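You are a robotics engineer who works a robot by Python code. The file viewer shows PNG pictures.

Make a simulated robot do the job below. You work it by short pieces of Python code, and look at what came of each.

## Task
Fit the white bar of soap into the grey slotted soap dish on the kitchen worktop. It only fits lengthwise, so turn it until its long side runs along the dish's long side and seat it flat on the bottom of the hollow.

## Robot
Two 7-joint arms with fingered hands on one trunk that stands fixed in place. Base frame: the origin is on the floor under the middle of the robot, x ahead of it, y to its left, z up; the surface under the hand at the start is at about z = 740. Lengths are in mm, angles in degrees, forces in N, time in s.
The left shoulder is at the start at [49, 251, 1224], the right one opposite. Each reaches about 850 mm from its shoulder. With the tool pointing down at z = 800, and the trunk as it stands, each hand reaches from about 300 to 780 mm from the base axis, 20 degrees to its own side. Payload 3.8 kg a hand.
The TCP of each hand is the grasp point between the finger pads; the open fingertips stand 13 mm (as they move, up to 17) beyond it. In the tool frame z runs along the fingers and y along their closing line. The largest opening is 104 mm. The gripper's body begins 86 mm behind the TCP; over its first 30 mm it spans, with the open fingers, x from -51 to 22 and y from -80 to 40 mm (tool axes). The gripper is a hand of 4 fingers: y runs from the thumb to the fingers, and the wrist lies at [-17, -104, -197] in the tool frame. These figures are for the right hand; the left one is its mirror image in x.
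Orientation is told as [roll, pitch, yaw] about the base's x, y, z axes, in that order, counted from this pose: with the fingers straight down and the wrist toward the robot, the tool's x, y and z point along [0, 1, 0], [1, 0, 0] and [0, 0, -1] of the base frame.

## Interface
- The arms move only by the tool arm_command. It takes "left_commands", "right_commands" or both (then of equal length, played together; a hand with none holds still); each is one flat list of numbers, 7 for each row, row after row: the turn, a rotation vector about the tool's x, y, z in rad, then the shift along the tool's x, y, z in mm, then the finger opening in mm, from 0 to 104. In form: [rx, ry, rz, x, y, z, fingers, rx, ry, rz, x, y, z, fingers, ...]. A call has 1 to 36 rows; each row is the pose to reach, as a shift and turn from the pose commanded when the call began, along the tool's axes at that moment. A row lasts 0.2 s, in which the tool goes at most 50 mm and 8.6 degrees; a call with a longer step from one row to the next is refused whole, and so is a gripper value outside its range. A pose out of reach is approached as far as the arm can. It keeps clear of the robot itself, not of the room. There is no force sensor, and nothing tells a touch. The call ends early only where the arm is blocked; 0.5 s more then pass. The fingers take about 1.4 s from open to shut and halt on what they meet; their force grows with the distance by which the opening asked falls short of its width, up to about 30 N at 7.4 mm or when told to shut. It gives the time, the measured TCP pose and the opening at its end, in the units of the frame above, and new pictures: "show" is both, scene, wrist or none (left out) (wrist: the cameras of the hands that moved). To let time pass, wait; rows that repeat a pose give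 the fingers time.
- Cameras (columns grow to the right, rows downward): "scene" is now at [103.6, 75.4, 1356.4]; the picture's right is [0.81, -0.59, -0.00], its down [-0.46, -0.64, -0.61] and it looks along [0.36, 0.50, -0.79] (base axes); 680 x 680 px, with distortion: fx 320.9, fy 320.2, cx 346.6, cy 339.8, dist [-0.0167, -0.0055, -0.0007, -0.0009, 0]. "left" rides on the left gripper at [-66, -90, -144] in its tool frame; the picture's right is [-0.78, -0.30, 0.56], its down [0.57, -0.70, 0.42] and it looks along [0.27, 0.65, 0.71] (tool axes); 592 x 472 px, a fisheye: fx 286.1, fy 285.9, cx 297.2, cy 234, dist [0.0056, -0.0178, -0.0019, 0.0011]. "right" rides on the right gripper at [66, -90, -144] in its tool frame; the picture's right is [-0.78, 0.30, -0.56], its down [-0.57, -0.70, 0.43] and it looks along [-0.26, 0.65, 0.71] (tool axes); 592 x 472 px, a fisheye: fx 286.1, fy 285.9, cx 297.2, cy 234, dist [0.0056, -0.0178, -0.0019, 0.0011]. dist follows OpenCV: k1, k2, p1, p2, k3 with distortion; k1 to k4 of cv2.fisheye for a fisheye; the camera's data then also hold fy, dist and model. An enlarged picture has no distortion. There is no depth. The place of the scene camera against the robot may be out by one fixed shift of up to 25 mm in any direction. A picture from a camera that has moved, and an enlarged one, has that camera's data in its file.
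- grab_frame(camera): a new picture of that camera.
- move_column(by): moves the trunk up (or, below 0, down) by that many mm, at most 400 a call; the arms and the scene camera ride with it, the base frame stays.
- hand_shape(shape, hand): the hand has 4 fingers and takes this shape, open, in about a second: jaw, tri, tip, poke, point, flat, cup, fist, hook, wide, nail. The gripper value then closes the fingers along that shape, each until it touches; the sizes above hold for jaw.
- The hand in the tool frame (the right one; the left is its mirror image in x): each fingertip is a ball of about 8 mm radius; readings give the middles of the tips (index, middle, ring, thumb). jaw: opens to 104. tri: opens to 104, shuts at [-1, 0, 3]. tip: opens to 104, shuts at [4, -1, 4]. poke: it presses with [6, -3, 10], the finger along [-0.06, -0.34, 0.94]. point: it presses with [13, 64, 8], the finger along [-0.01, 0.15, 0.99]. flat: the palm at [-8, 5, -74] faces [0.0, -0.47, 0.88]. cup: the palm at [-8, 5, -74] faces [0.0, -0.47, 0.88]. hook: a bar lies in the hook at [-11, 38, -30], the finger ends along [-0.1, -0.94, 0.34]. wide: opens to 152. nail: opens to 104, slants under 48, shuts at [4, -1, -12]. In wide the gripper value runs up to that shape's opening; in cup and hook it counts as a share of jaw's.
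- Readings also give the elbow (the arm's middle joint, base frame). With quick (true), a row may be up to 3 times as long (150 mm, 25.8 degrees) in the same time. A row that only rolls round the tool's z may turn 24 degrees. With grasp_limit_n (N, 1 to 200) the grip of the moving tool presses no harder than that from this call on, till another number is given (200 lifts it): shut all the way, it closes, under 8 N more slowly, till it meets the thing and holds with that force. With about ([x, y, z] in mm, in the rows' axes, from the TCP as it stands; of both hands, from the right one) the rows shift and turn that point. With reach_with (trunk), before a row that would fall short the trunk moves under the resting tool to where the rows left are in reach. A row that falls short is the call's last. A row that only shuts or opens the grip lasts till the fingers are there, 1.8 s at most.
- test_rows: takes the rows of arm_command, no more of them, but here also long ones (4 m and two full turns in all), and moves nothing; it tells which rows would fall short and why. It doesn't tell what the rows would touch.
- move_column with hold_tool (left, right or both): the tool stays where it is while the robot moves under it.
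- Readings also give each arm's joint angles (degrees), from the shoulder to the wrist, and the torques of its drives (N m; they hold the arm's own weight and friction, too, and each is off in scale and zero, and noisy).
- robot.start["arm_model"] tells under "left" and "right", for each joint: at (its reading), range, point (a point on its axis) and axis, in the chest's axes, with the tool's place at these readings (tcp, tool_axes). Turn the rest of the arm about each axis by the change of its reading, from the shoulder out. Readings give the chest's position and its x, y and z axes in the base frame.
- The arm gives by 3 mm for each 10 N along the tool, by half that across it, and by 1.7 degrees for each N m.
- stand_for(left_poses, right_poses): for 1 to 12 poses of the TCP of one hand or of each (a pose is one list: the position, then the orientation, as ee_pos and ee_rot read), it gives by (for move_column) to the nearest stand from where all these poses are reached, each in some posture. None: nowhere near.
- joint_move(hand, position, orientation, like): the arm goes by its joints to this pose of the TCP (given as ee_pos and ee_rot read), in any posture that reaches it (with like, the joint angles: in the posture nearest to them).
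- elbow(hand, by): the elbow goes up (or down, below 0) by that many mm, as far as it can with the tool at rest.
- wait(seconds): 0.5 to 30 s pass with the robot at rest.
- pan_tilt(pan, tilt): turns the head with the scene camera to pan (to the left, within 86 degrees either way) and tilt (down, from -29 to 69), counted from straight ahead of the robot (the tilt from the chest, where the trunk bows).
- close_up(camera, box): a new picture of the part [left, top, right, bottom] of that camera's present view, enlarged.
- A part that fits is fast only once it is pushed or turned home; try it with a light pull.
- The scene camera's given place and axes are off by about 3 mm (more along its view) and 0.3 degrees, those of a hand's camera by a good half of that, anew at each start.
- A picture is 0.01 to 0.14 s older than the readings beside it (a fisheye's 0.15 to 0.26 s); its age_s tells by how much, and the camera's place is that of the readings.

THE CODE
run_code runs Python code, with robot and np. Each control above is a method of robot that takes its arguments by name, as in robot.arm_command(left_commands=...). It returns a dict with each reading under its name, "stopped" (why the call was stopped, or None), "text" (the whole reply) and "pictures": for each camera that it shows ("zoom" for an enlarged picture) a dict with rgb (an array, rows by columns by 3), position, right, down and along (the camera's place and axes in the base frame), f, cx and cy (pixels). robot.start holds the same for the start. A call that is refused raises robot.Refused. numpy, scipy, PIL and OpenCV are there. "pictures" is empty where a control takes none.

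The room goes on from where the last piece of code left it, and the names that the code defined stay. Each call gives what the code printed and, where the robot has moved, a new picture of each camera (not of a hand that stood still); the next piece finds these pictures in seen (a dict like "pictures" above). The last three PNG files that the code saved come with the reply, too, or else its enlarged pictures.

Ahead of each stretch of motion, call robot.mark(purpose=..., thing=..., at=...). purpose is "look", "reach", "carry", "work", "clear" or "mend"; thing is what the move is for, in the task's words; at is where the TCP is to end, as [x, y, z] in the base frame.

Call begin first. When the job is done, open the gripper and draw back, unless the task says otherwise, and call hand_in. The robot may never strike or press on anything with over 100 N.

Request:
begin()

```text
The code runs in /workdir/runs/start0.
time: 0.0
left_ee_pos: [337.9, 493.8, 1202.1]
left_ee_rot: [-0.1, 0.1, 0.0]
left_gripper_width: 103.6
left_shape: jaw
left_fingertips: [[-12.1, 58.4, 3.7], [11.4, 59.7, 4.2], [35.4, 59.7, 0.3], [-0.3, -60.8, 0.9]]
left_joint angles: [9.2, 72.9, 49.6, 120.1, 85.1, -111.0, 17.8]
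left_joint torques: [4.62, 11.92, 4.44, -0.53, -0.13, 0.79, -0.08]
left_elbow: [71.8, 562.3, 1150.2]
right_ee_pos: [476.4, 5.6, 1221.3]
right_ee_rot: [0.0, 0.0, 0.0]
right_gripper_width: 103.4
right_shape: jaw
right_fingertips: [[11.9, 58.6, 2.6], [-11.0, 59.9, 4.3], [-34.8, 58.7, 0.6], [-0.8, -59.6, 1.3]]
right_joint angles: [113.3, 13.8, -75.6, 100.2, -106.0, 102.4, -97.6]
right_joint torques: [15.99, 2.08, 6.66, -1.54, -0.76, -0.23, -0.04]
right_elbow: [347.0, -300.1, 1334.4]
trunk travel left (down, up): [-375.0, 381.0]
chest position: [32.2, 1.5, 1223.6]
chest axes: [[0.9969, 0.0003, -0.0792], [-0.0004, 1.0, -0.0015], [0.0792, 0.0015, 0.9969]]
head pan, tilt: [54.1, 52.0]
at 0 s; pictures: scene, right, left
```

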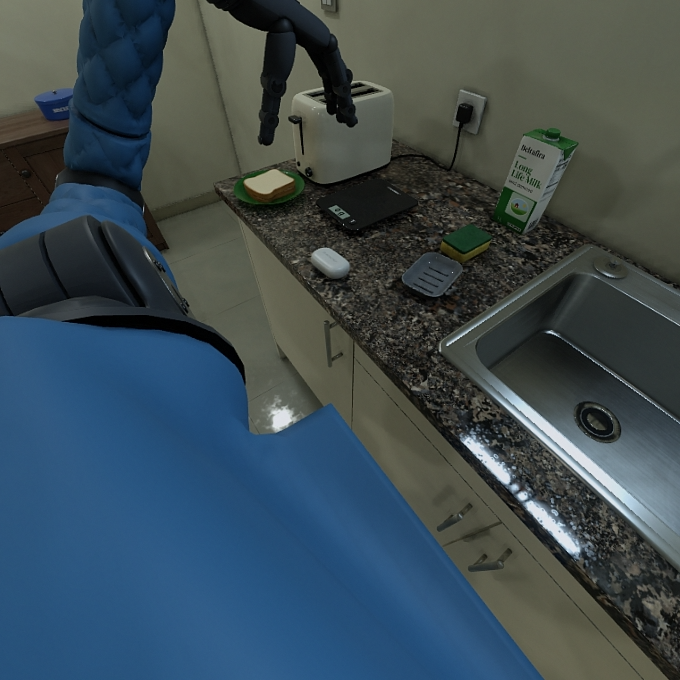

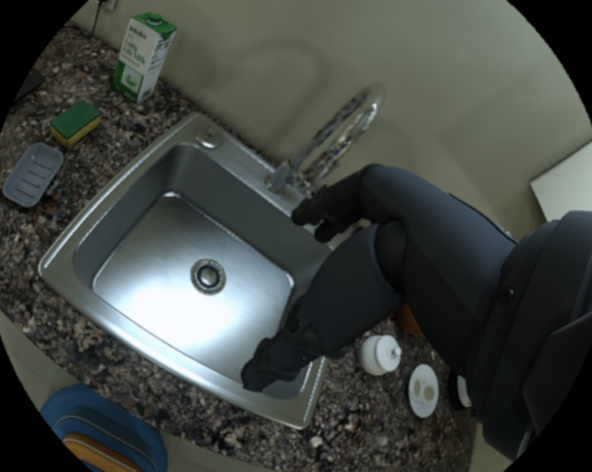

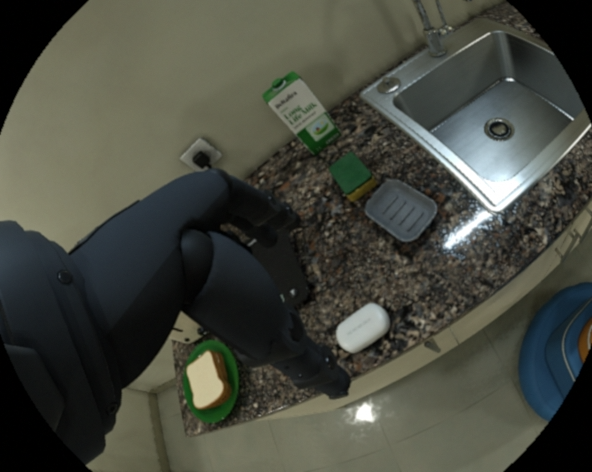

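```python
import json
from PIL import Image
print(robot.start.keys())
for k,v in robot.start['pictures'].items():
    print(k,{a:(b if a!='rgb' else b.shape) for a,b in v.items()})
print(robot.start['arm_model'])
Z={}
Z['s_soap']=robot.close_up(camera='scene',box=[290,223,370,303])
Z['s_dish']=robot.close_up(camera='scene',box=[385,225,485,325])
for k in Z:
    p=Z[k]['pictures']['zoom']
    print(k,{a:(b if a!='rgb' else b.shape) for a,b in p.items()})
    Image.fromarray(p['rgb']).save(k+'.png')
print(Z['s_soap']['text'])
```

```text
dict_keys(['stopped', 'text', 'time', 'left_ee_pos', 'left_ee_rot', 'left_gripper_width', 'left_shape', 'left_fingertips', 'left_joint angles', 'left_joint torques', 'left_elbow', 'right_ee_pos', 'right_ee_rot', 'right_gripper_width', 'right_shape', 'right_fingertips', 'right_joint angles', 'right_joint torques', 'right_elbow', 'trunk travel left (down, up)', 'chest position', 'chest axes', 'head pan, tilt', 'pictures', 'arm_model'])
scene {'position': array([ 103.6,   75.4, 1356.4]), 'right': array([ 0.8107, -0.5854, -0.0013]), 'down': array([-0.4631, -0.6401, -0.613 ]), 'along': array([ 0.3581,  0.4976, -0.79  ]), 'f': 320.9, 'cx': 346.6, 'cy': 339.8, 'fy': 320.2, 'dist': array([-0.0167, -0.0055, -0.0007, -0.0009,  0.    ]), 'model': 'radial', 'age_s': 0.095, 'rgb': (680, 680, 3)}
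right {'position': array([ 388.1,   70.7, 1363.6]), 'right': array([ 0.2971, -0.7749,  0.558 ]), 'down': array([-0.7006, -0.5739, -0.424 ]), 'along': array([ 0.6487, -0.2649, -0.7135]), 'f': 286.1, 'cx': 297.2, 'cy': 234.0, 'fy': 285.9, 'dist': array([ 0.0056, -0.0178, -0.0019,  0.0011]), 'model': 'fisheye', 'age_s': 0.204, 'rgb': (472, 592, 3)}
left {'position': array([ 247.5,  427.9, 1347.2]), 'right': array([-0.2976, -0.7769, -0.5549]), 'down': array([-0.7019,  0.5721, -0.4244]), 'along': array([ 0.6471,  0.2632, -0.7155]), 'f': 286.1, 'cx': 297.2, 'cy': 234.0, 'fy': 285.9, 'dist': array([ 0.0056, -0.0178, -0.0019,  0.0011]), 'model': 'fisheye', 'age_s': 0.244, 'rgb': (472, 592, 3)}
{'left': {'at': [9.25, 72.89, 49.63, 120.12, 85.06, -111.03, 17.81], 'range': [[-66.0, 170.0], [-23.0, 147.0], [-147.0, 147.0], [2.0, 144.0], [-164.0, 164.0], [-115.0, 115.0], [-172.0, 172.0]], 'point': [[16.6, 179.8, 0.9], [16.6, 248.8, 1.0], [21.3, 341.3, -26.9], [47.5, 563.7, -67.7], [97.0, 564.1, 18.9], [183.1, 506.0, 192.5], [219.7, 506.1, 151.4]], 'axis': [[0.0001, -1.0, -0.0015], [0.9866, -0.0001, 0.1633], [-0.0479, -0.9562, 0.2889], [0.8527, -0.1898, -0.4866], [-0.4258, 0.287, -0.8581], [-0.228, -0.9518, -0.2052], [-0.6644, -0.0019, 0.7473]], 'slides': [False, False, False, False, False, False, False], 'tcp': [303.1, 489.7, 5.0], 'tool_axes': [[-0.0006, 1.0, 0.0021], [0.9967, 0.0004, 0.0809], [0.0809, 0.0021, -0.9967]]}, 'right': {'at': [113.29, 13.82, -75.56, 100.23, -105.96, 102.43, -97.59], 'range': [[-66.0, 170.0], [-23.0, 147.0], [-147.0, 147.0], [2.0, 144.0], [-164.0, 164.0], [-115.0, 115.0], [-172.0, 172.0]], 'point': [[16.7, -183.5, 0.4], [16.7, -252.5, 0.3], [102.8, -275.7, 37.6], [307.2, -301.9, 134.3], [329.3, -211.8, 170.9], [319.8, -16.0, 221.2], [356.3, -15.9, 180.0]],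 'axis': [[0.0001, -1.0, -0.0015], [0.3979, 0.0014, -0.9174], [0.8909, -0.2394, 0.386], [-0.4399, -0.2434, 0.8644], [-0.0471, 0.9675, 0.2485], [-0.7412, 0.1329, -0.658], [0.6641, 0.0019, -0.7477]], 'slides': [False, False, False, False, False, False, False], 'tcp': [439.7, 1.2, 33.7], 'tool_axes': [[-0.0006, 1.0, 0.002], [0.9968, 0.0004, 0.0804], [0.0804, 0.002, -0.9968]]}}
s_soap {'position': array([ 103.6,   75.4, 1356.4]), 'right': array([ 0.8107, -0.5854, -0.0013]), 'down': array([-0.4631, -0.6401, -0.613 ]), 'along': array([ 0.3581,  0.4976, -0.79  ]), 'f': 2714.9, 'cx': 480.2, 'cy': 992.2, 'age_s': 0.095, 'rgb': (680, 680, 3)}
s_dish {'position': array([ 103.6,   75.4, 1356.4]), 'right': array([ 0.8107, -0.5854, -0.0013]), 'down': array([-0.4631, -0.6401, -0.613 ]), 'along': array([ 0.3581,  0.4976, -0.79  ]), 'f': 2162.8, 'cx': -259.2, 'cy': 779.8, 'age_s': 0.095, 'rgb': (680, 680, 3)}
8.46 times; it has an f, cx and cy of its own
at 0 s; pictures: s_soap.png, s_dish.png
```

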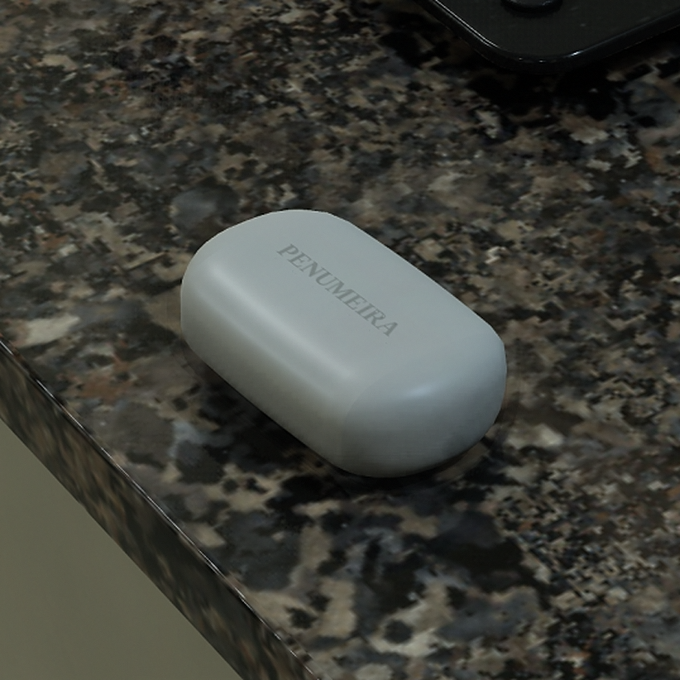

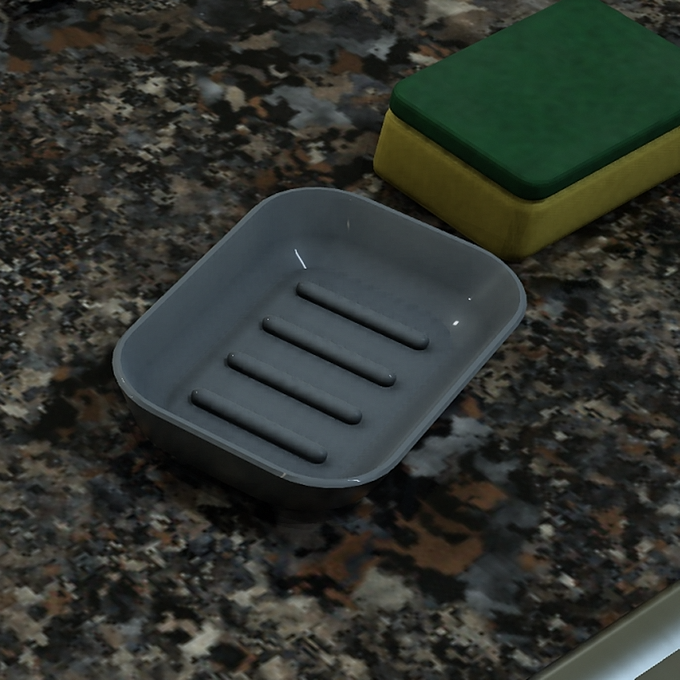

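```python
Z['l_soap']=robot.close_up(camera='left',box=[322,288,402,368])
Z['l_dish']=robot.close_up(camera='left',box=[352,160,452,260])
Z['r_dish']=robot.close_up(camera='right',box=[0,130,90,220])
for k in ['l_soap','l_dish','r_dish']:
    p=Z[k]['pictures']['zoom']
    print(k,{a:(b if a!='rgb' else b.shape) for a,b in p.items()})
    Image.fromarray(p['rgb']).save(k+'.png')
```

```text
l_soap {'position': array([ 247.5,  427.9, 1347.2]), 'right': array([-0.2976, -0.7769, -0.5549]), 'down': array([-0.7019,  0.5721, -0.4244]), 'along': array([ 0.6471,  0.2632, -0.7155]), 'f': 1733.3, 'cx': -141.5, 'cy': -332.6, 'age_s': 0.244, 'rgb': (592, 592, 3)}
l_dish {'position': array([ 247.5,  427.9, 1347.2]), 'right': array([-0.2976, -0.7769, -0.5549]), 'down': array([-0.7019,  0.5721, -0.4244]), 'along': array([ 0.6471,  0.2632, -0.7155]), 'f': 1399.9, 'cx': -272.6, 'cy': 431.7, 'age_s': 0.244, 'rgb': (592, 592, 3)}
r_dish {'position': array([ 388.1,   70.7, 1363.6]), 'right': array([ 0.2971, -0.7749,  0.558 ]), 'down': array([-0.7006, -0.5739, -0.424 ]), 'along': array([ 0.6487, -0.2649, -0.7135]), 'f': 284.0, 'cx': 608.9, 'cy': 608.9, 'age_s': 0.204, 'rgb': (592, 592, 3)}
at 0 s; pictures: l_soap.png, l_dish.png, r_dish.png
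```

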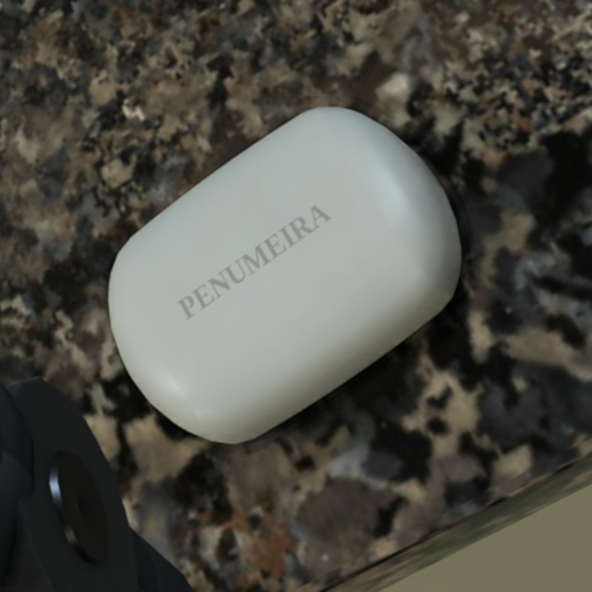

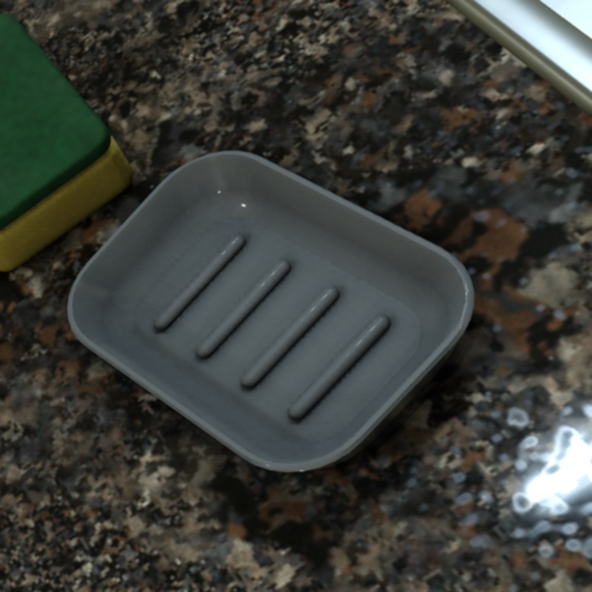

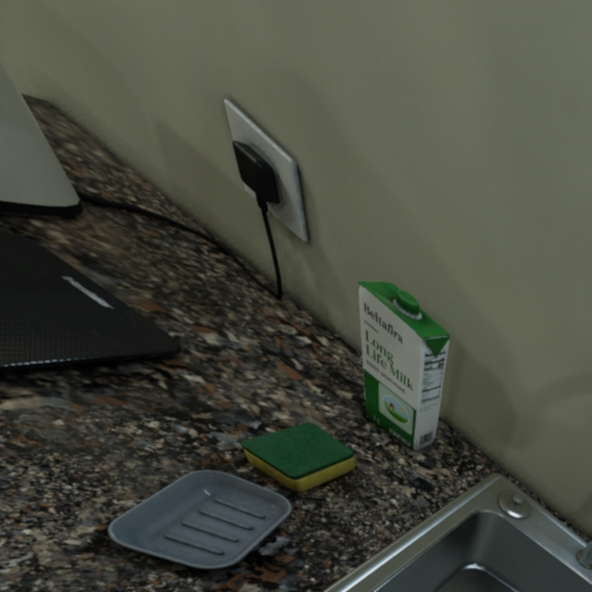

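```python
import cv2
from scipy.optimize import least_squares
from scipy.spatial.transform import Rotation as Rot
Z['r_dish2']=robot.close_up(camera='right',box=[2,140,68,210])
p=Z['r_dish2']['pictures']['zoom'];print({a:(b if a!='rgb' else b.shape) for a,b in p.items()})
Image.fromarray(p['rgb']).save('r_dish2.png')
P={k:v['pictures']['zoom'] for k,v in Z.items()}
def ray(p,u,v):
    if p.get('model')=='fisheye':
        K=np.array([[p['f'],0,p['cx']],[0,p['fy'],p['cy']],[0,0,1]])
        x,y=cv2.fisheye.undistortPoints(np.array([[[u,v]]],float),K,np.array(p['dist'],float))[0,0]
    elif p.get('model')=='radial':
        K=np.array([[p['f'],0,p['cx']],[0,p['fy'],p['cy']],[0,0,1]])
        x,y=cv2.undistortPoints(np.array([[[u,v]]],float),K,np.array(p['dist'],float))[0,0]
    else:
        x=(u-p['cx'])/p['f'];y=(v-p['cy'])/p['f']
    d=x*p['right']+y*p['down']+p['along']
    return np.array(p['position'],float),d/np.linalg.norm(d)
def tri(rs):
    A=np.zeros((3,3));b=np.zeros(3)
    for o,d in rs:
        M=np.eye(3)-np.outer(d,d);A+=M;b+=M@o
    X=np.linalg.solve(A,b)
    return X,[np.linalg.norm(np.cross(X-o,d)) for o,d in rs]
def onz(p,u,v,z,off=0):
    o,d=ray(p,u,v);o=o+off
    return o+d*(z-o[2])/d[2]
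S=[(196,396),(322,456),(232,359),(357,417),(267,323),(391,379),(301,288),(424,342)]
L=[(296,413),(383,322),(248,382),(333,293),(204,352),(285,266),(161,324),(239,241)]
Rr=[(167,536),(222,552),(183,523),(237,539),(199,512),(251,527),(215,499),(265,516)]
np.set_printoptions(precision=1,suppress=True)
for s,l,r in zip(S,L,Rr):
    print(tri([ray(P['s_dish'],*s),ray(P['l_dish'],*l)]),tri([ray(P['r_dish'],*r),ray(P['l_dish'],*l)]))
for s,l in [((277,254),(188,319)),((393,337),(331,215))]:
    print(tri([ray(P['s_soap'],*s),ray(P['l_soap'],*l)]))
```

```text
{'position': array([ 388.1,   70.7, 1363.6]), 'right': array([ 0.2971, -0.7749,  0.558 ]), 'down': array([-0.7006, -0.5739, -0.424 ]), 'along': array([ 0.6487, -0.2649, -0.7135]), 'f': 690.5, 'cx': 1311.8, 'cy': 542.5, 'age_s': 0.204, 'rgb': (592, 592, 3)}
(array([504. , 398.4, 905.3]), [np.float64(3.1811004848975024), np.float64(3.181100484897648)]) (array([497.6, 400.8, 914.7]), [np.float64(2.2379676585296964), np.float64(2.2379676585296844)])
(array([516.5, 357.9, 904. ]), [np.float64(3.915873479763327), np.float64(3.915873479763311)]) (array([509.5, 361.9, 914.2]), [np.float64(3.091176708219098), np.float64(3.0911767082192543)])
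(array([524.8, 404.3, 905. ]), [np.float64(3.2305343151939785), np.float64(3.230534315194148)]) (array([516.9, 406.6, 915.6]), [np.float64(2.028259948435468), np.float64(2.028259948435607)])
(array([537. , 363.5, 904.2]), [np.float64(3.9252349722534614), np.float64(3.9252349722533966)]) (array([529.8, 367.4, 914.4]), [np.float64(3.3006397873682807), np.float64(3.300639787368293)])
(array([545.1, 409.8, 905.4]), [np.float64(3.2113012673427357), np.float64(3.211301267342685)]) (array([536.3, 411.7, 915.6]), [np.float64(1.4416901434458724), np.float64(1.4416901434458125)])
(array([557.8, 369.4, 904.1]), [np.float64(3.958722757692985), np.float64(3.958722757692732)]) (array([550.2, 373.1, 914.1]), [np.float64(3.3360668948091416), np.float64(3.3360668948094445)])
(array([566.1, 415.8, 905.2]), [np.float64(3.1738732107135794), np.float64(3.1738732107136842)]) (array([557.4, 417.8, 916.2]), [np.float64(2.415429291219078), np.float64(2.415429291219047)])
(array([579. , 375.5, 903.7]), [np.float64(4.040960849346815), np.float64(4.040960849346775)]) (array([571.6, 378.9, 912.7]), [np.float64(3.3437934025857654), np.float64(3.3437934025855123)])
(array([390.8, 568. , 927.9]), [np.float64(3.7660709524435423), np.float64(3.7660709524435627)])
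(array([395.6, 523.8, 927.8]), [np.float64(4.020128313762093), np.float64(4.020128313762064)])
at 0 s; pictures: r_dish2.png
```

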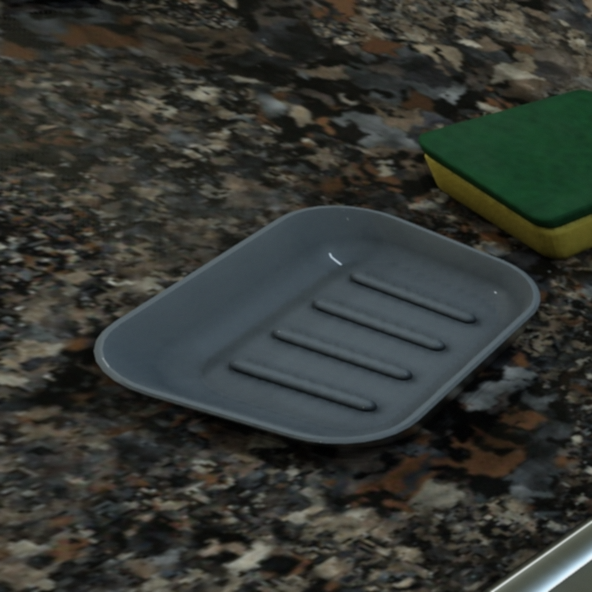

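```python
def proj(p,X):
    X=np.asarray(X,float);sh=X.shape[:-1]
    D=X.reshape(-1,3)-np.array(p['position'])
    C=np.stack([D@p['right'],D@p['down'],D@p['along']],1)
    if p.get('model')=='fisheye':
        r=np.hypot(C[:,0],C[:,1]);th=np.arctan2(r,C[:,2]);k=p['dist']
        td=th*(1+k[0]*th**2+k[1]*th**4+k[2]*th**6+k[3]*th**8)
        u=p['f']*td*C[:,0]/r+p['cx'];v=p['fy']*td*C[:,1]/r+p['cy']
    elif p.get('model')=='radial':
        x=C[:,0]/C[:,2];y=C[:,1]/C[:,2];k=p['dist'];r2=x*x+y*y
        g=1+k[0]*r2+k[1]*r2**2+k[4]*r2**3
        u=p['f']*(x*g+2*k[2]*x*y+k[3]*(r2+2*x*x))+p['cx'];v=p['fy']*(y*g+k[2]*(r2+2*y*y)+2*k[3]*x*y)+p['cy']
    else:
        u=p['f']*C[:,0]/C[:,2]+p['cx'];v=p['f']*C[:,1]/C[:,2]+p['cy']
    return np.stack([u,v],1).reshape(sh+(2,))
def ortho(p,z,xr,yr,res):
    xs=np.arange(xr[1],xr[0],-res);ys=np.arange(yr[1],yr[0],-res)
    G=np.stack(list(np.meshgrid(xs,ys,indexing='ij'))+[np.full((len(xs),len(ys)),z)],-1)
    uv=proj(p,G).astype(np.float32)
    return cv2.remap(p['rgb'],uv[...,0],uv[...,1],cv2.INTER_LINEAR)
P['s_w']=robot.close_up(camera='scene',box=[290,190,500,400])['pictures']['zoom']
P['l_w']=robot.close_up(camera='left',box=[300,150,520,370])['pictures']['zoom']
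P['r_w']=robot.close_up(camera='right',box=[0,130,120,290])['pictures']['zoom']
for k in ['s_w','l_w','r_w']: print(k,P[k]['f'],P[k]['rgb'].shape)
ims=[ortho(P[k],905,(330,680),(230,630),0.7) for k in ['s_w','l_w','r_w']]
Image.fromarray(np.clip(np.hstack(ims)*1.6,0,255).astype(np.uint8)).save('o.png')
```

```text
s_w 1028.9 (680, 680, 3)
l_w 532.2 (592, 592, 3)
r_w 237.9 (592, 592, 3)
at 0 s; pictures: o.png
```

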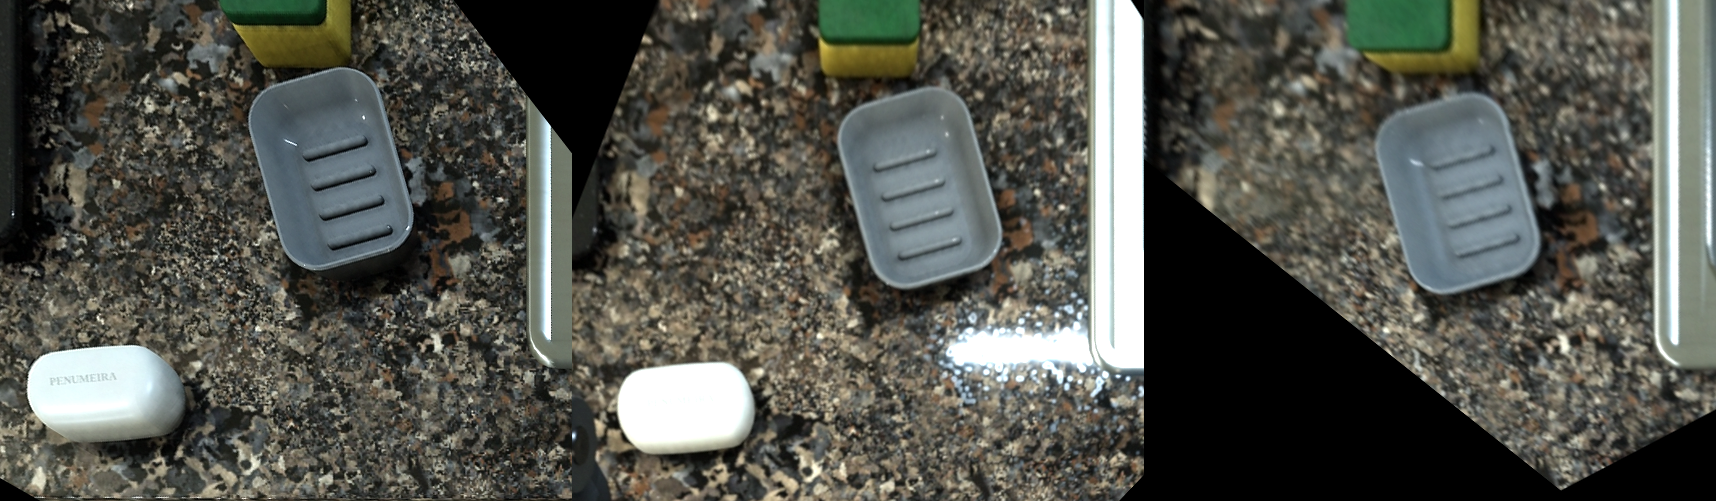

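```python
def grid(z,xr,yr,res):
    xs=np.arange(xr[1],xr[0],-res);ys=np.arange(yr[1],yr[0],-res)
    return xs,ys
def prep(im):
    g=cv2.cvtColor(im,cv2.COLOR_RGB2GRAY).astype(np.float32)
    g=np.log(g+10)
    return cv2.GaussianBlur(g,(0,0),1.2)-cv2.GaussianBlur(g,(0,0),8)
def match(pa,pb,z,xr,yr,res=0.7,h=22,sr=25,step=24,thr=0.6):
    ia=ortho(pa,z,xr,yr,res);ib=ortho(pb,z,xr,yr,res)
    A=prep(ia);B=prep(ib);xs,ys=grid(z,xr,yr,res);out=[]
    for i in range(h+sr,A.shape[0]-h-sr,step):
        for j in range(h+sr,A.shape[1]-h-sr,step):
            if (ia[i-h:i+h+1,j-h:j+h+1].sum(2)==0).any() or (ib[i-h:i+h+1,j-h:j+h+1].sum(2)==0).any(): continue
            T=A[i-h:i+h+1,j-h:j+h+1]
            c=cv2.matchTemplate(B[i-h-sr:i+h+sr+1,j-h-sr:j+h+sr+1],T,cv2.TM_CCOEFF_NORMED)
            a,b=np.unravel_index(c.argmax(),c.shape)
            if c.max()<thr or min(a,b)==0 or max(a,b)==2*sr: continue
            c2=c.copy();c2[max(0,a-5):a+6,max(0,b-5):b+6]=-1
            if c2.max()>0.75*c.max(): continue
            da=0.5*(c[a-1,b]-c[a+1,b])/(c[a-1,b]-2*c[a,b]+c[a+1,b]);db=0.5*(c[a,b-1]-c[a,b+1])/(c[a,b-1]-2*c[a,b]+c[a,b+1])
            Xa=np.array([xs[i],ys[j],z]);Xb=Xa-res*np.array([a+da-sr,b+db-sr,0])
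            out.append((Xa,Xb,c.max()))
    return out
M={}
M['sl']=match(P['s_w'],P['l_w'],905,(320,800),(200,680))
M['lr']=match(P['l_w'],P['r_w'],905,(320,800),(200,680))
M['sr']=match(P['s_w'],P['r_w'],905,(320,800),(200,680))
for k in M:
    d=np.array([b-a for a,b,c in M[k]]);print(k,len(d),np.median(d,0),d.std(0))
base={'s':robot.start['pictures']['scene'],'l':robot.start['pictures']['left'],'r':robot.start['pictures']['right']}
def hit(c,par,X,z):
    o=np.array(base[c]['position']);d=(X-o)@Rot.from_rotvec(np.radians(par[3:])).as_matrix().T
    o=o+par[:3];return o+d*((z-o[2])/d[:,2])[:,None]
def res(x):
    z=x[0];par={'s':x[1:7],'l':x[7:13],'r':x[13:19]};r=[]
    for k in M:
        Xa=np.array([m[0] for m in M[k]]);Xb=np.array([m[1] for m in M[k]])
        r.append(((hit(k[0],par[k[0]],Xa,z)-hit(k[1],par[k[1]],Xb,z))[:,:2]/0.6).ravel())
    r=np.concatenate(r);r=np.sign(r)*np.sqrt(np.log1p(r*r))
    return np.concatenate([r,x[1:4]/12,x[4:7]/0.25,x[7:10]/1.5,x[10:13]/0.15,x[13:16]/1.5,x[16:19]/0.15])
x0=np.zeros(19);x0[0]=905
sol=least_squares(res,x0);np.set_printoptions(precision=2,suppress=True)
print(sol.x,np.median(np.abs(sol.fun)),np.sqrt(np.diag(np.linalg.inv(sol.jac.T@sol.jac))))
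```

```text
sl 252 [-5.3  7.   0. ] [1.  2.3 0. ]
lr 215 [3.7 4.6 0. ] [0.3 0.5 0. ]
sr 225 [-2.2 11.2  0. ] [1.6 0.8 0. ]
[910.79   2.8   12.62   0.35  -0.07   0.19   0.09   2.13   0.23  -1.66
  -0.07  -0.18   0.1   -2.17  -0.43   1.66  -0.03   0.08   0.03] 0.12080527680308284 [2.74 1.6  1.44 1.13 0.04 0.04 0.09 1.16 1.45 1.12 0.06 0.06 0.1  1.17
 1.44 1.12 0.05 0.06 0.1 ]
at 0 s; pictures: none, as the robot has not moved
```

```python
par={'s':sol.x[1:7],'l':sol.x[7:13],'r':sol.x[13:19]}
def corr(p,pr):
    q=dict(p);R=Rot.from_rotvec(np.radians(pr[3:])).as_matrix()
    q['position']=np.array(p['position'])+pr[:3]
    for a in ['right','down','along']: q[a]=R@np.array(p[a])
    return q
C={k:corr(v,par[k[0]]) for k,v in P.items()}
R2=[(234,366),(371,406),(276,334),(407,375),(316,303),(441,346),(354,277),(473,318)]
ribs=[]
for s,l,r in zip(S,L,R2):
    X,e=tri([ray(C['s_dish'],*s),ray(C['l_dish'],*l),ray(C['r_dish2'],*r)]);ribs.append(X);print(X,np.array(e))
ribs=np.array(ribs);print('rib centre',ribs.mean(0))
for s,l in [((277,254),(188,319)),((393,337),(331,215))]:
    print(tri([ray(C['s_soap'],*s),ray(C['l_soap'],*l)]))
rows=[]
for z in [928,932,936]:
    a=[ortho(C[k],z,(455,615),(320,460),0.35) for k in ['s_dish','l_dish','r_dish2']]
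    g=[cv2.cvtColor(i,cv2.COLOR_RGB2GRAY).astype(float) for i in a]
    rows.append(np.clip(np.stack([x/np.percentile(x,95)*220 for x in g],-1),0,255).astype(np.uint8))
Image.fromarray(np.hstack(rows)).save('o.png')
a=[ortho(C[k],935,(330,450),(480,620),0.25) for k in ['s_soap','l_soap']]
Image.fromarray(np.hstack(a)).save('o2.png')
```

```text
[495.59 400.45 918.63] [0.12 0.37 0.48]
[508.33 361.51 917.04] [0.65 0.68 0.04]
[515.51 406.21 918.67] [0.11 0.29 0.35]
[528.26 367.   917.17] [0.64 0.76 0.14]
[535.53 411.76 919.02] [0.18 0.13 0.29]
[548.5  372.71 916.99] [0.69 0.82 0.2 ]
[555.63 417.39 918.72] [0.07 0.11 0.13]
[569.14 378.73 916.57] [0.7  1.01 0.34]
rib centre [532.06 389.47 917.85]
(array([386.09, 564.61, 940.04]), [np.float64(0.2400155651754747), np.float64(0.2400155651753972)])
(array([390.82, 521.84, 940.09]), [np.float64(0.5264228697470781), np.float64(0.5264228697470489)])
at 0 s; pictures: o.png, o2.png
```

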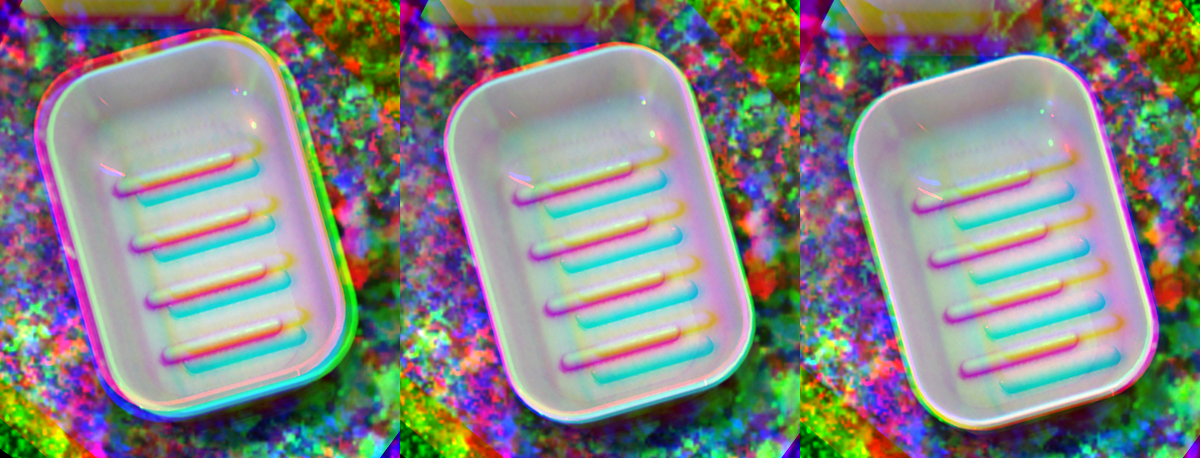

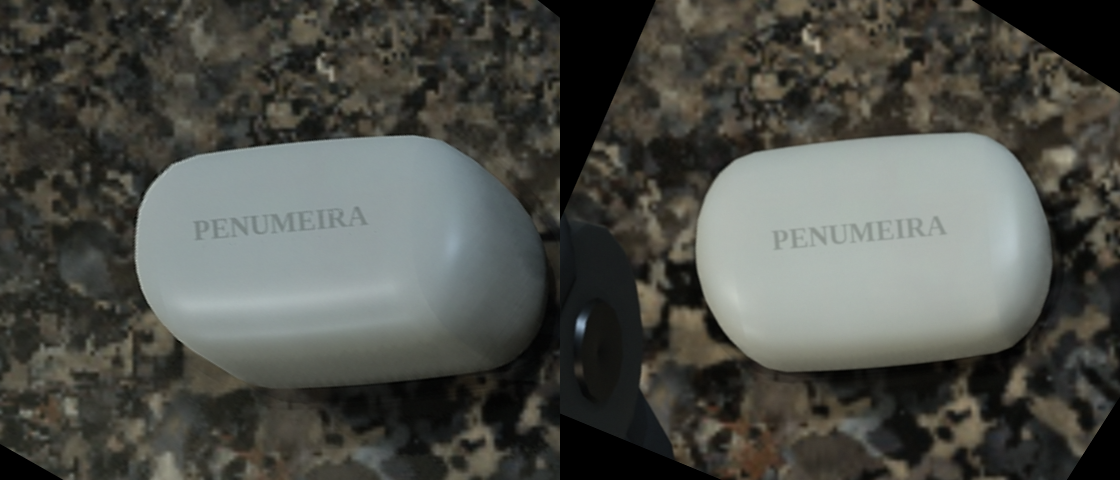

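```python
def ortho_r(p,c,yaw,z,hx,hy,res):
    a=np.radians(yaw);ex=np.array([np.cos(a),np.sin(a),0]);ey=np.array([-np.sin(a),np.cos(a),0])
    u=np.arange(-hx,hx,res);v=np.arange(hy,-hy,-res)
    G=np.array([c[0],c[1],z])+u[None,:,None]*ex+v[:,None,None]*ey
    uv=proj(p,G).astype(np.float32)
    im=cv2.remap(p['rgb'],uv[...,0],uv[...,1],cv2.INTER_LINEAR)
    return im
def gridlines(im,hx,hy,res,st=10,gain=1.6):
    im=np.clip(im*gain,0,255).astype(np.uint8);o=im.copy()
    for t in np.arange(-200,201,st):
        cv2.line(o,(int(round((t+hx)/res)),0),(int(round((t+hx)/res)),im.shape[0]),(255,0,0) if t==0 else (255,255,0),1)
        cv2.line(o,(0,int(round((hy-t)/res))),(im.shape[1],int(round((hy-t)/res))),(255,0,0) if t==0 else (255,255,0),1)
    return cv2.addWeighted(im,0.7,o,0.3,0)
a=[gridlines(ortho_r(C[k],(532,389.5),15.8,934.5,75,55,0.25),75,55,0.25) for k in ['s_dish','l_dish','r_dish2']]
Image.fromarray(np.hstack(a)).save('o.png')
# soap silhouettes
from scipy.spatial import ConvexHull
def sil(p,thr):
    im=cv2.GaussianBlur(p['rgb'],(0,0),1.0)
    m=np.zeros(im.shape[:2],np.uint8);m[:]=cv2.GC_BGD
    return im
sS=np.array([(181,300),(184,275),(197,252),(222,232),(255,216),(290,209),(325,212),(350,223),(400,256),(450,291),(485,318),(501,338),(507,370),(503,402),(490,430),(465,454),(430,470),(390,477),(360,476),(340,468),(290,433),(240,392),(200,358),(184,338)],float)
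sL=np.array([(108,298),(113,265),(130,238),(180,201),(240,159),(300,115),(325,106),(355,111),(390,130),(425,163),(450,205),(461,250),(458,283),(445,305),(400,338),(330,387),(265,432),(238,443),(205,439),(170,420),(140,388),(117,345)],float)
ims=[]
for k,s in [('s_soap',sS),('l_soap',sL)]:
    im=np.clip(P[k]['rgb']*1.7,0,255).astype(np.uint8)[:592,:592].copy()
    for q in s: cv2.circle(im,tuple(int(t) for t in q),2,(255,0,0),-1)
    ims.append(im)
Image.fromarray(np.hstack(ims)).save('o2.png')
def sp(x,e): return np.sign(x)*np.abs(x)**e
def soap_pts(a,b,c,e1,e2,n=60):
    th=np.linspace(-np.pi/2,np.pi/2,n)[:,None];ph=np.linspace(0,2*np.pi,2*n,endpoint=False)[None,:]
    # cross-section (y,z) exponent e2, along x exponent e1
    return np.stack([a*sp(np.sin(th),e1)+0*ph,b*sp(np.cos(th),e1)*sp(np.cos(ph),e2),c*sp(np.cos(th),e1)*sp(np.sin(ph),e2)],-1).reshape(-1,3)
def sdist(uv,pts):
    h=ConvexHull(uv).equations
    return (pts@h[:,:2].T+h[:,2]).max(1)
def rs(x):
    X=soap_pts(*x[4:9])@Rot.from_euler('z',x[3],degrees=True).as_matrix().T+x[:3]
    return np.concatenate([sdist(proj(C['s_soap'],X),sS)/4,sdist(proj(C['l_soap'],X),sL)/4,[(x[2]+x[6]-940)*2,(x[2]-x[6]-910.8)*2]])
so=least_squares(rs,[388,543,925,95.3,44,27,15,0.5,0.5],diff_step=1e-4);print(so.x,np.abs(so.fun).max(),so.fun.std())
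```

```text
[389.98 543.35 925.47  95.52  43.25  27.07  14.88   0.51   0.65] 1.7192962152326459 0.691910214679923
at 0 s; pictures: o.png, o2.png
```

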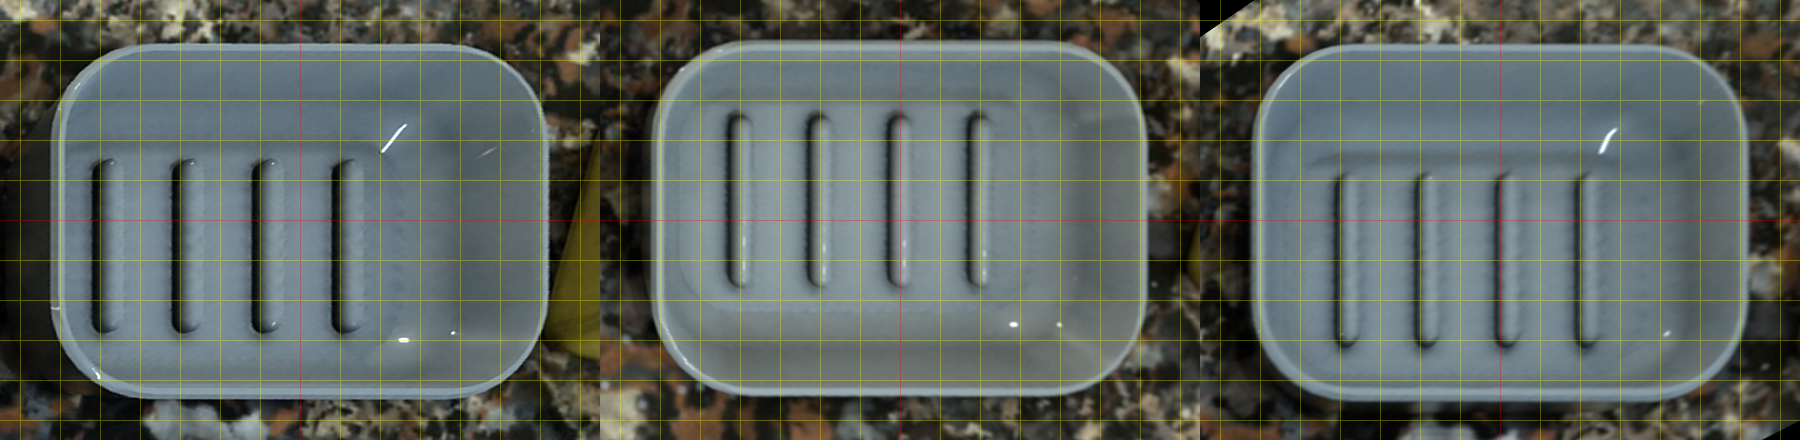

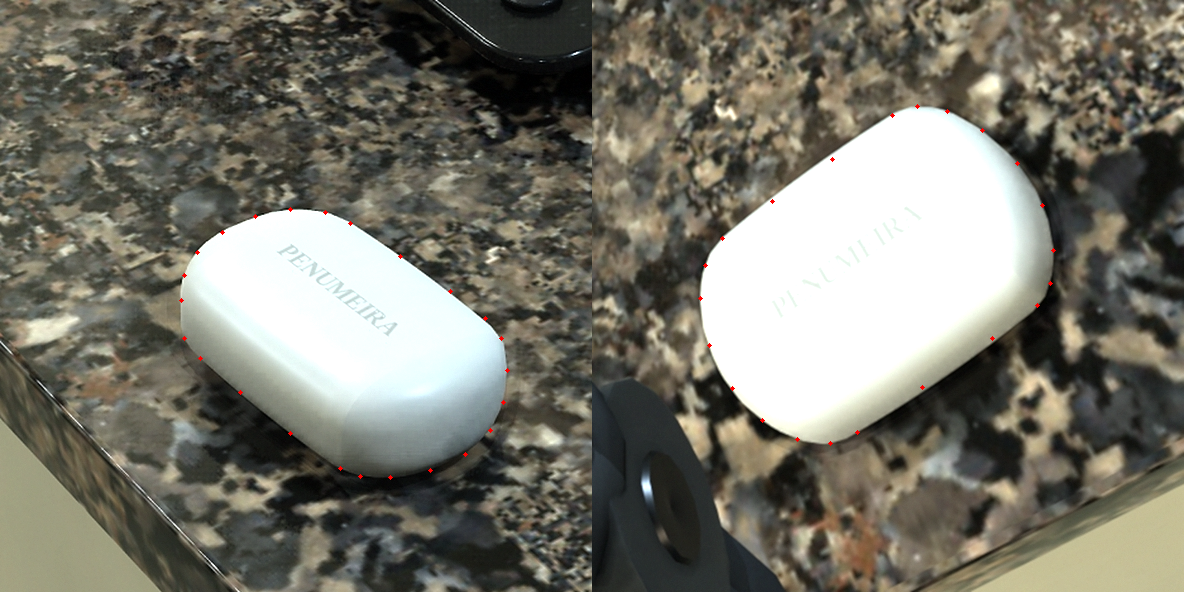

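```python
R0=np.array([[0,1,0],[1,0,0],[0,0,-1]],float).T
def Rof(rpy): return Rot.from_euler('xyz',rpy,degrees=True).as_matrix()@R0
cur={'p':np.array(robot.start['left_ee_pos'],float),'R':Rof(robot.start['left_ee_rot'])}
def rows_for(poses):
    out=[]
    for p,rpy,g in poses:
        R=Rof(rpy)
        out+=list(Rot.from_matrix(cur['R'].T@R).as_rotvec())+list(cur['R'].T@(np.array(p,float)-cur['p']))+[float(g)]
    return [float(x) for x in out]
def go(poses,**kw):
    r=robot.arm_command(left_commands=rows_for(poses),**kw)
    cur['p']=np.array(poses[-1][0],float);cur['R']=Rof(poses[-1][1])
    show(r);return r
def show(r):
    for k in ['stopped','time','left_ee_pos','left_ee_rot','left_gripper_width','left_fingertips','left_joint angles','left_joint torques','left_elbow','chest position']: print(k,r.get(k))
def ease(t): return t*t*(3-2*t)
t=robot.test_rows(left_commands=rows_for([((390,543,1010),(0,0,5.5),80),((390,543,938),(0,0,5.5),80),((390,543,1000),(0,0,5.5),50),((460,466,1010),(0,0,-35),50),((532,389.5,1000),(0,0,-74.2),50),((532,389.5,946),(0,0,-74.2),50),((510,420,1090),(0,0,-74.2),50)]))
print(t['text'])
```

```text
every row is in reach
left fingertips at the last pose, as now bent (base frame): [[513.0, 359.0, 1089.0], [536.0, 364.0, 1088.0], [559.0, 370.0, 1092.0], [493.0, 476.0, 1091.0]]
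at 0 s; pictures: scene
```

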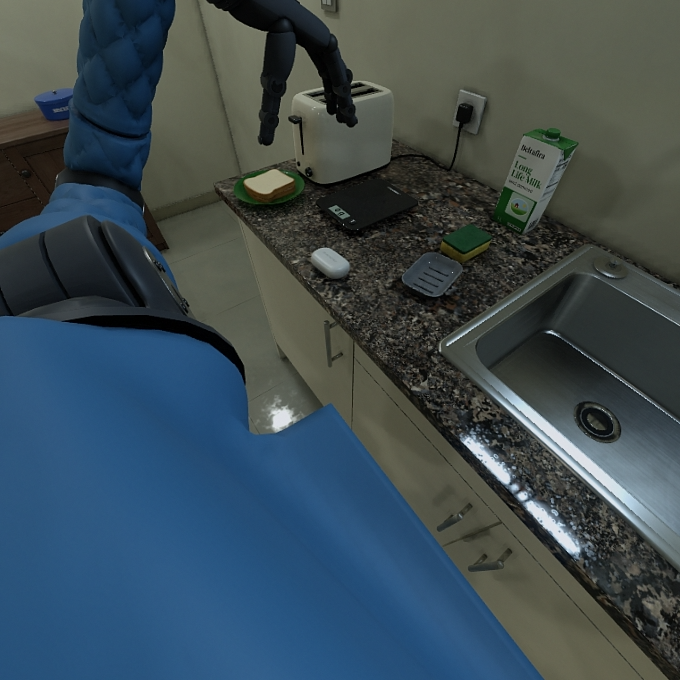

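```python
robot.mark(purpose='reach',thing='white bar of soap',at=[390,543,938])
r=robot.hand_shape(shape='tri',hand='left');show(r)
p0=cur['p'].copy();p1=np.array([390,543,985.])
N=9;poses=[]
for i in range(1,N+1):
    s=ease(i/N);h=ease(min(1,i/(N-2)))
    p=p0+(p1-p0)*np.array([h,h,s])
    poses.append((p,(0,0,5.5*h),104+(76-104)*s))
r1=go(poses,show='both')
```

```text
stopped None
time 0.9
left_ee_pos [338.3, 493.0, 1201.8]
left_ee_rot [-0.1, 0.1, 0.0]
left_gripper_width 103.7
left_fingertips [[-12.1, 58.4, 3.7], [11.4, 59.7, 4.2], [30.2, -7.0, -49.6], [-0.3, -60.8, 0.9]]
left_joint angles [9.3, 73.0, 49.5, 120.1, 85.2, -111.0, 17.9]
left_joint torques [4.62, 12.31, 4.16, -0.31, -0.13, 0.8, -0.09]
left_elbow [74.9, 566.4, 1150.1]
chest position [32.1, 1.5, 1223.6]
stopped None
time 4.0
left_ee_pos [389.5, 541.6, 987.3]
left_ee_rot [0.0, -0.4, 5.4]
left_gripper_width 76.0
left_fingertips [[-11.6, 45.4, 4.0], [11.8, 44.8, 3.6], [29.4, -7.4, -53.4], [-0.2, -47.2, 3.1]]
left_joint angles [-10.5, 51.3, 41.3, 116.3, 58.8, -85.3, 3.2]
left_joint torques [3.69, 10.73, 5.73, 3.37, 0.19, 0.74, -0.14]
left_elbow [21.3, 513.8, 1039.1]
chest position [32.2, 1.4, 1223.1]
at 4 s; pictures: scene, left
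```

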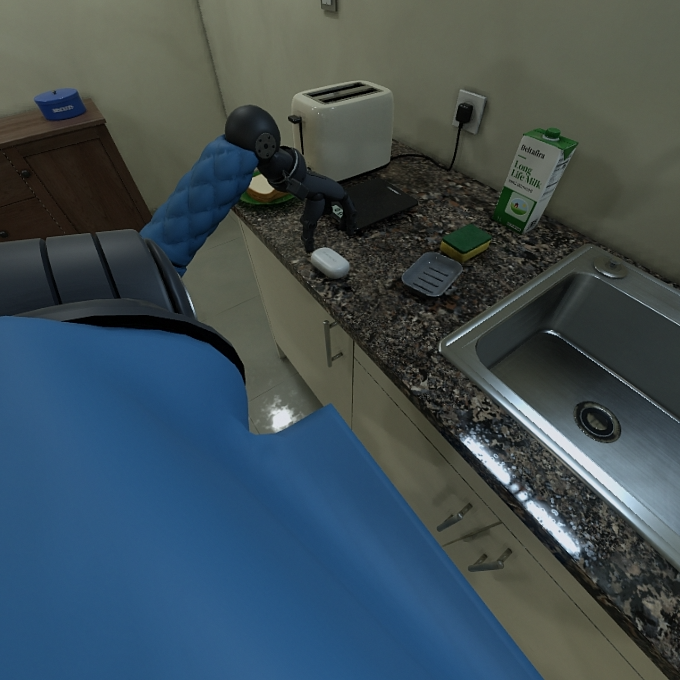

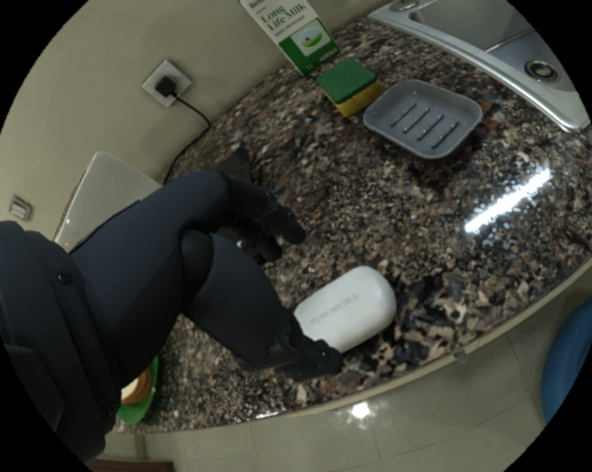

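```python
base['m']=seen['left']
print({a:b for a,b in seen['left'].items() if a!='rgb'})
P['m_w']=robot.close_up(camera='left',box=[280,130,540,390])['pictures']['zoom']
P['m_soap']=robot.close_up(camera='left',box=[275,245,415,385])['pictures']['zoom']
P['m_dish']=robot.close_up(camera='left',box=[355,55,490,190])['pictures']['zoom']
P['s2_soap']=robot.close_up(camera='scene',box=[275,180,385,290])['pictures']['zoom']
M['ml']=match(P['m_w'],P['l_w'],910,(320,620),(280,620))
M['ms']=match(P['m_w'],P['s_w'],910,(320,620),(280,620))
for k in M:
    d=np.array([b-a for a,b,c in M[k]]);print(k,len(d),np.median(d,0),d.std(0))
def unpack(x):
    pr={'s':x[1:7],'l':x[7:13],'r':x[13:19]}
    pr['m']=x[7:13]+x[19:25]
    return pr
def res(x):
    z=x[0];pr=unpack(x);r=[]
    for k in M:
        Xa=np.array([m[0] for m in M[k]]);Xb=np.array([m[1] for m in M[k]])
        r.append(((hit(k[0],pr[k[0]],Xa,z)-hit(k[1],pr[k[1]],Xb,z))[:,:2]/0.6).ravel())
    r=np.concatenate(r);r=np.sign(r)*np.sqrt(np.log1p(r*r))
    return np.concatenate([r,x[1:4]/12,x[4:7]/0.25,x[7:10]/1.5,x[10:13]/0.15,x[13:16]/1.5,x[16:19]/0.15,x[19:22]/0.7,x[22:25]/0.1])
sol=least_squares(res,np.concatenate([sol.x[:19],np.zeros(6)]))
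print(sol.x,np.median(np.abs(sol.fun)),np.sqrt(np.diag(np.linalg.inv(sol.jac.T@sol.jac))))
for k in ['m_soap','m_dish','s2_soap']: Image.fromarray(np.clip(P[k]['rgb']*1.3,0,255).astype(np.uint8)).save(k+'.png')
```

```text
{'position': array([ 304.9,  469.6, 1131.6]), 'right': array([-0.22, -0.8 , -0.56]), 'down': array([-0.75,  0.51, -0.43]), 'along': array([ 0.62,  0.32, -0.71]), 'f': 286.1, 'cx': 297.2, 'cy': 234.0, 'fy': 285.9, 'dist': array([ 0.01, -0.02, -0.  ,  0.  ]), 'model': 'fisheye', 'age_s': 0.215}
sl 252 [-5.29  7.02  0.  ] [1.01 2.29 0.  ]
lr 215 [3.73 4.64 0.  ] [0.33 0.48 0.  ]
sr 225 [-2.2  11.23  0.  ] [1.57 0.85 0.  ]
ml 117 [-0.99 -0.87  0.  ] [0.97 0.64 0.  ]
ms 106 [  2.62 -11.69   0.  ] [0.14 0.26 0.  ]
[911.15   2.98  12.66   0.39  -0.07   0.19   0.1    2.13   0.1   -1.61
  -0.07  -0.17   0.11  -2.18  -0.3    1.61  -0.03   0.09   0.05   0.38
  -0.65  -0.04  -0.11   0.02  -0.02] 0.10465116673929659 [1.64 1.25 1.22 1.12 0.03 0.04 0.09 1.13 1.19 1.11 0.05 0.05 0.09 1.13
 1.19 1.11 0.04 0.05 0.09 0.34 0.38 0.59 0.05 0.05 0.03]
at 4 s; pictures: m_soap.png, m_dish.png, s2_soap.png
```

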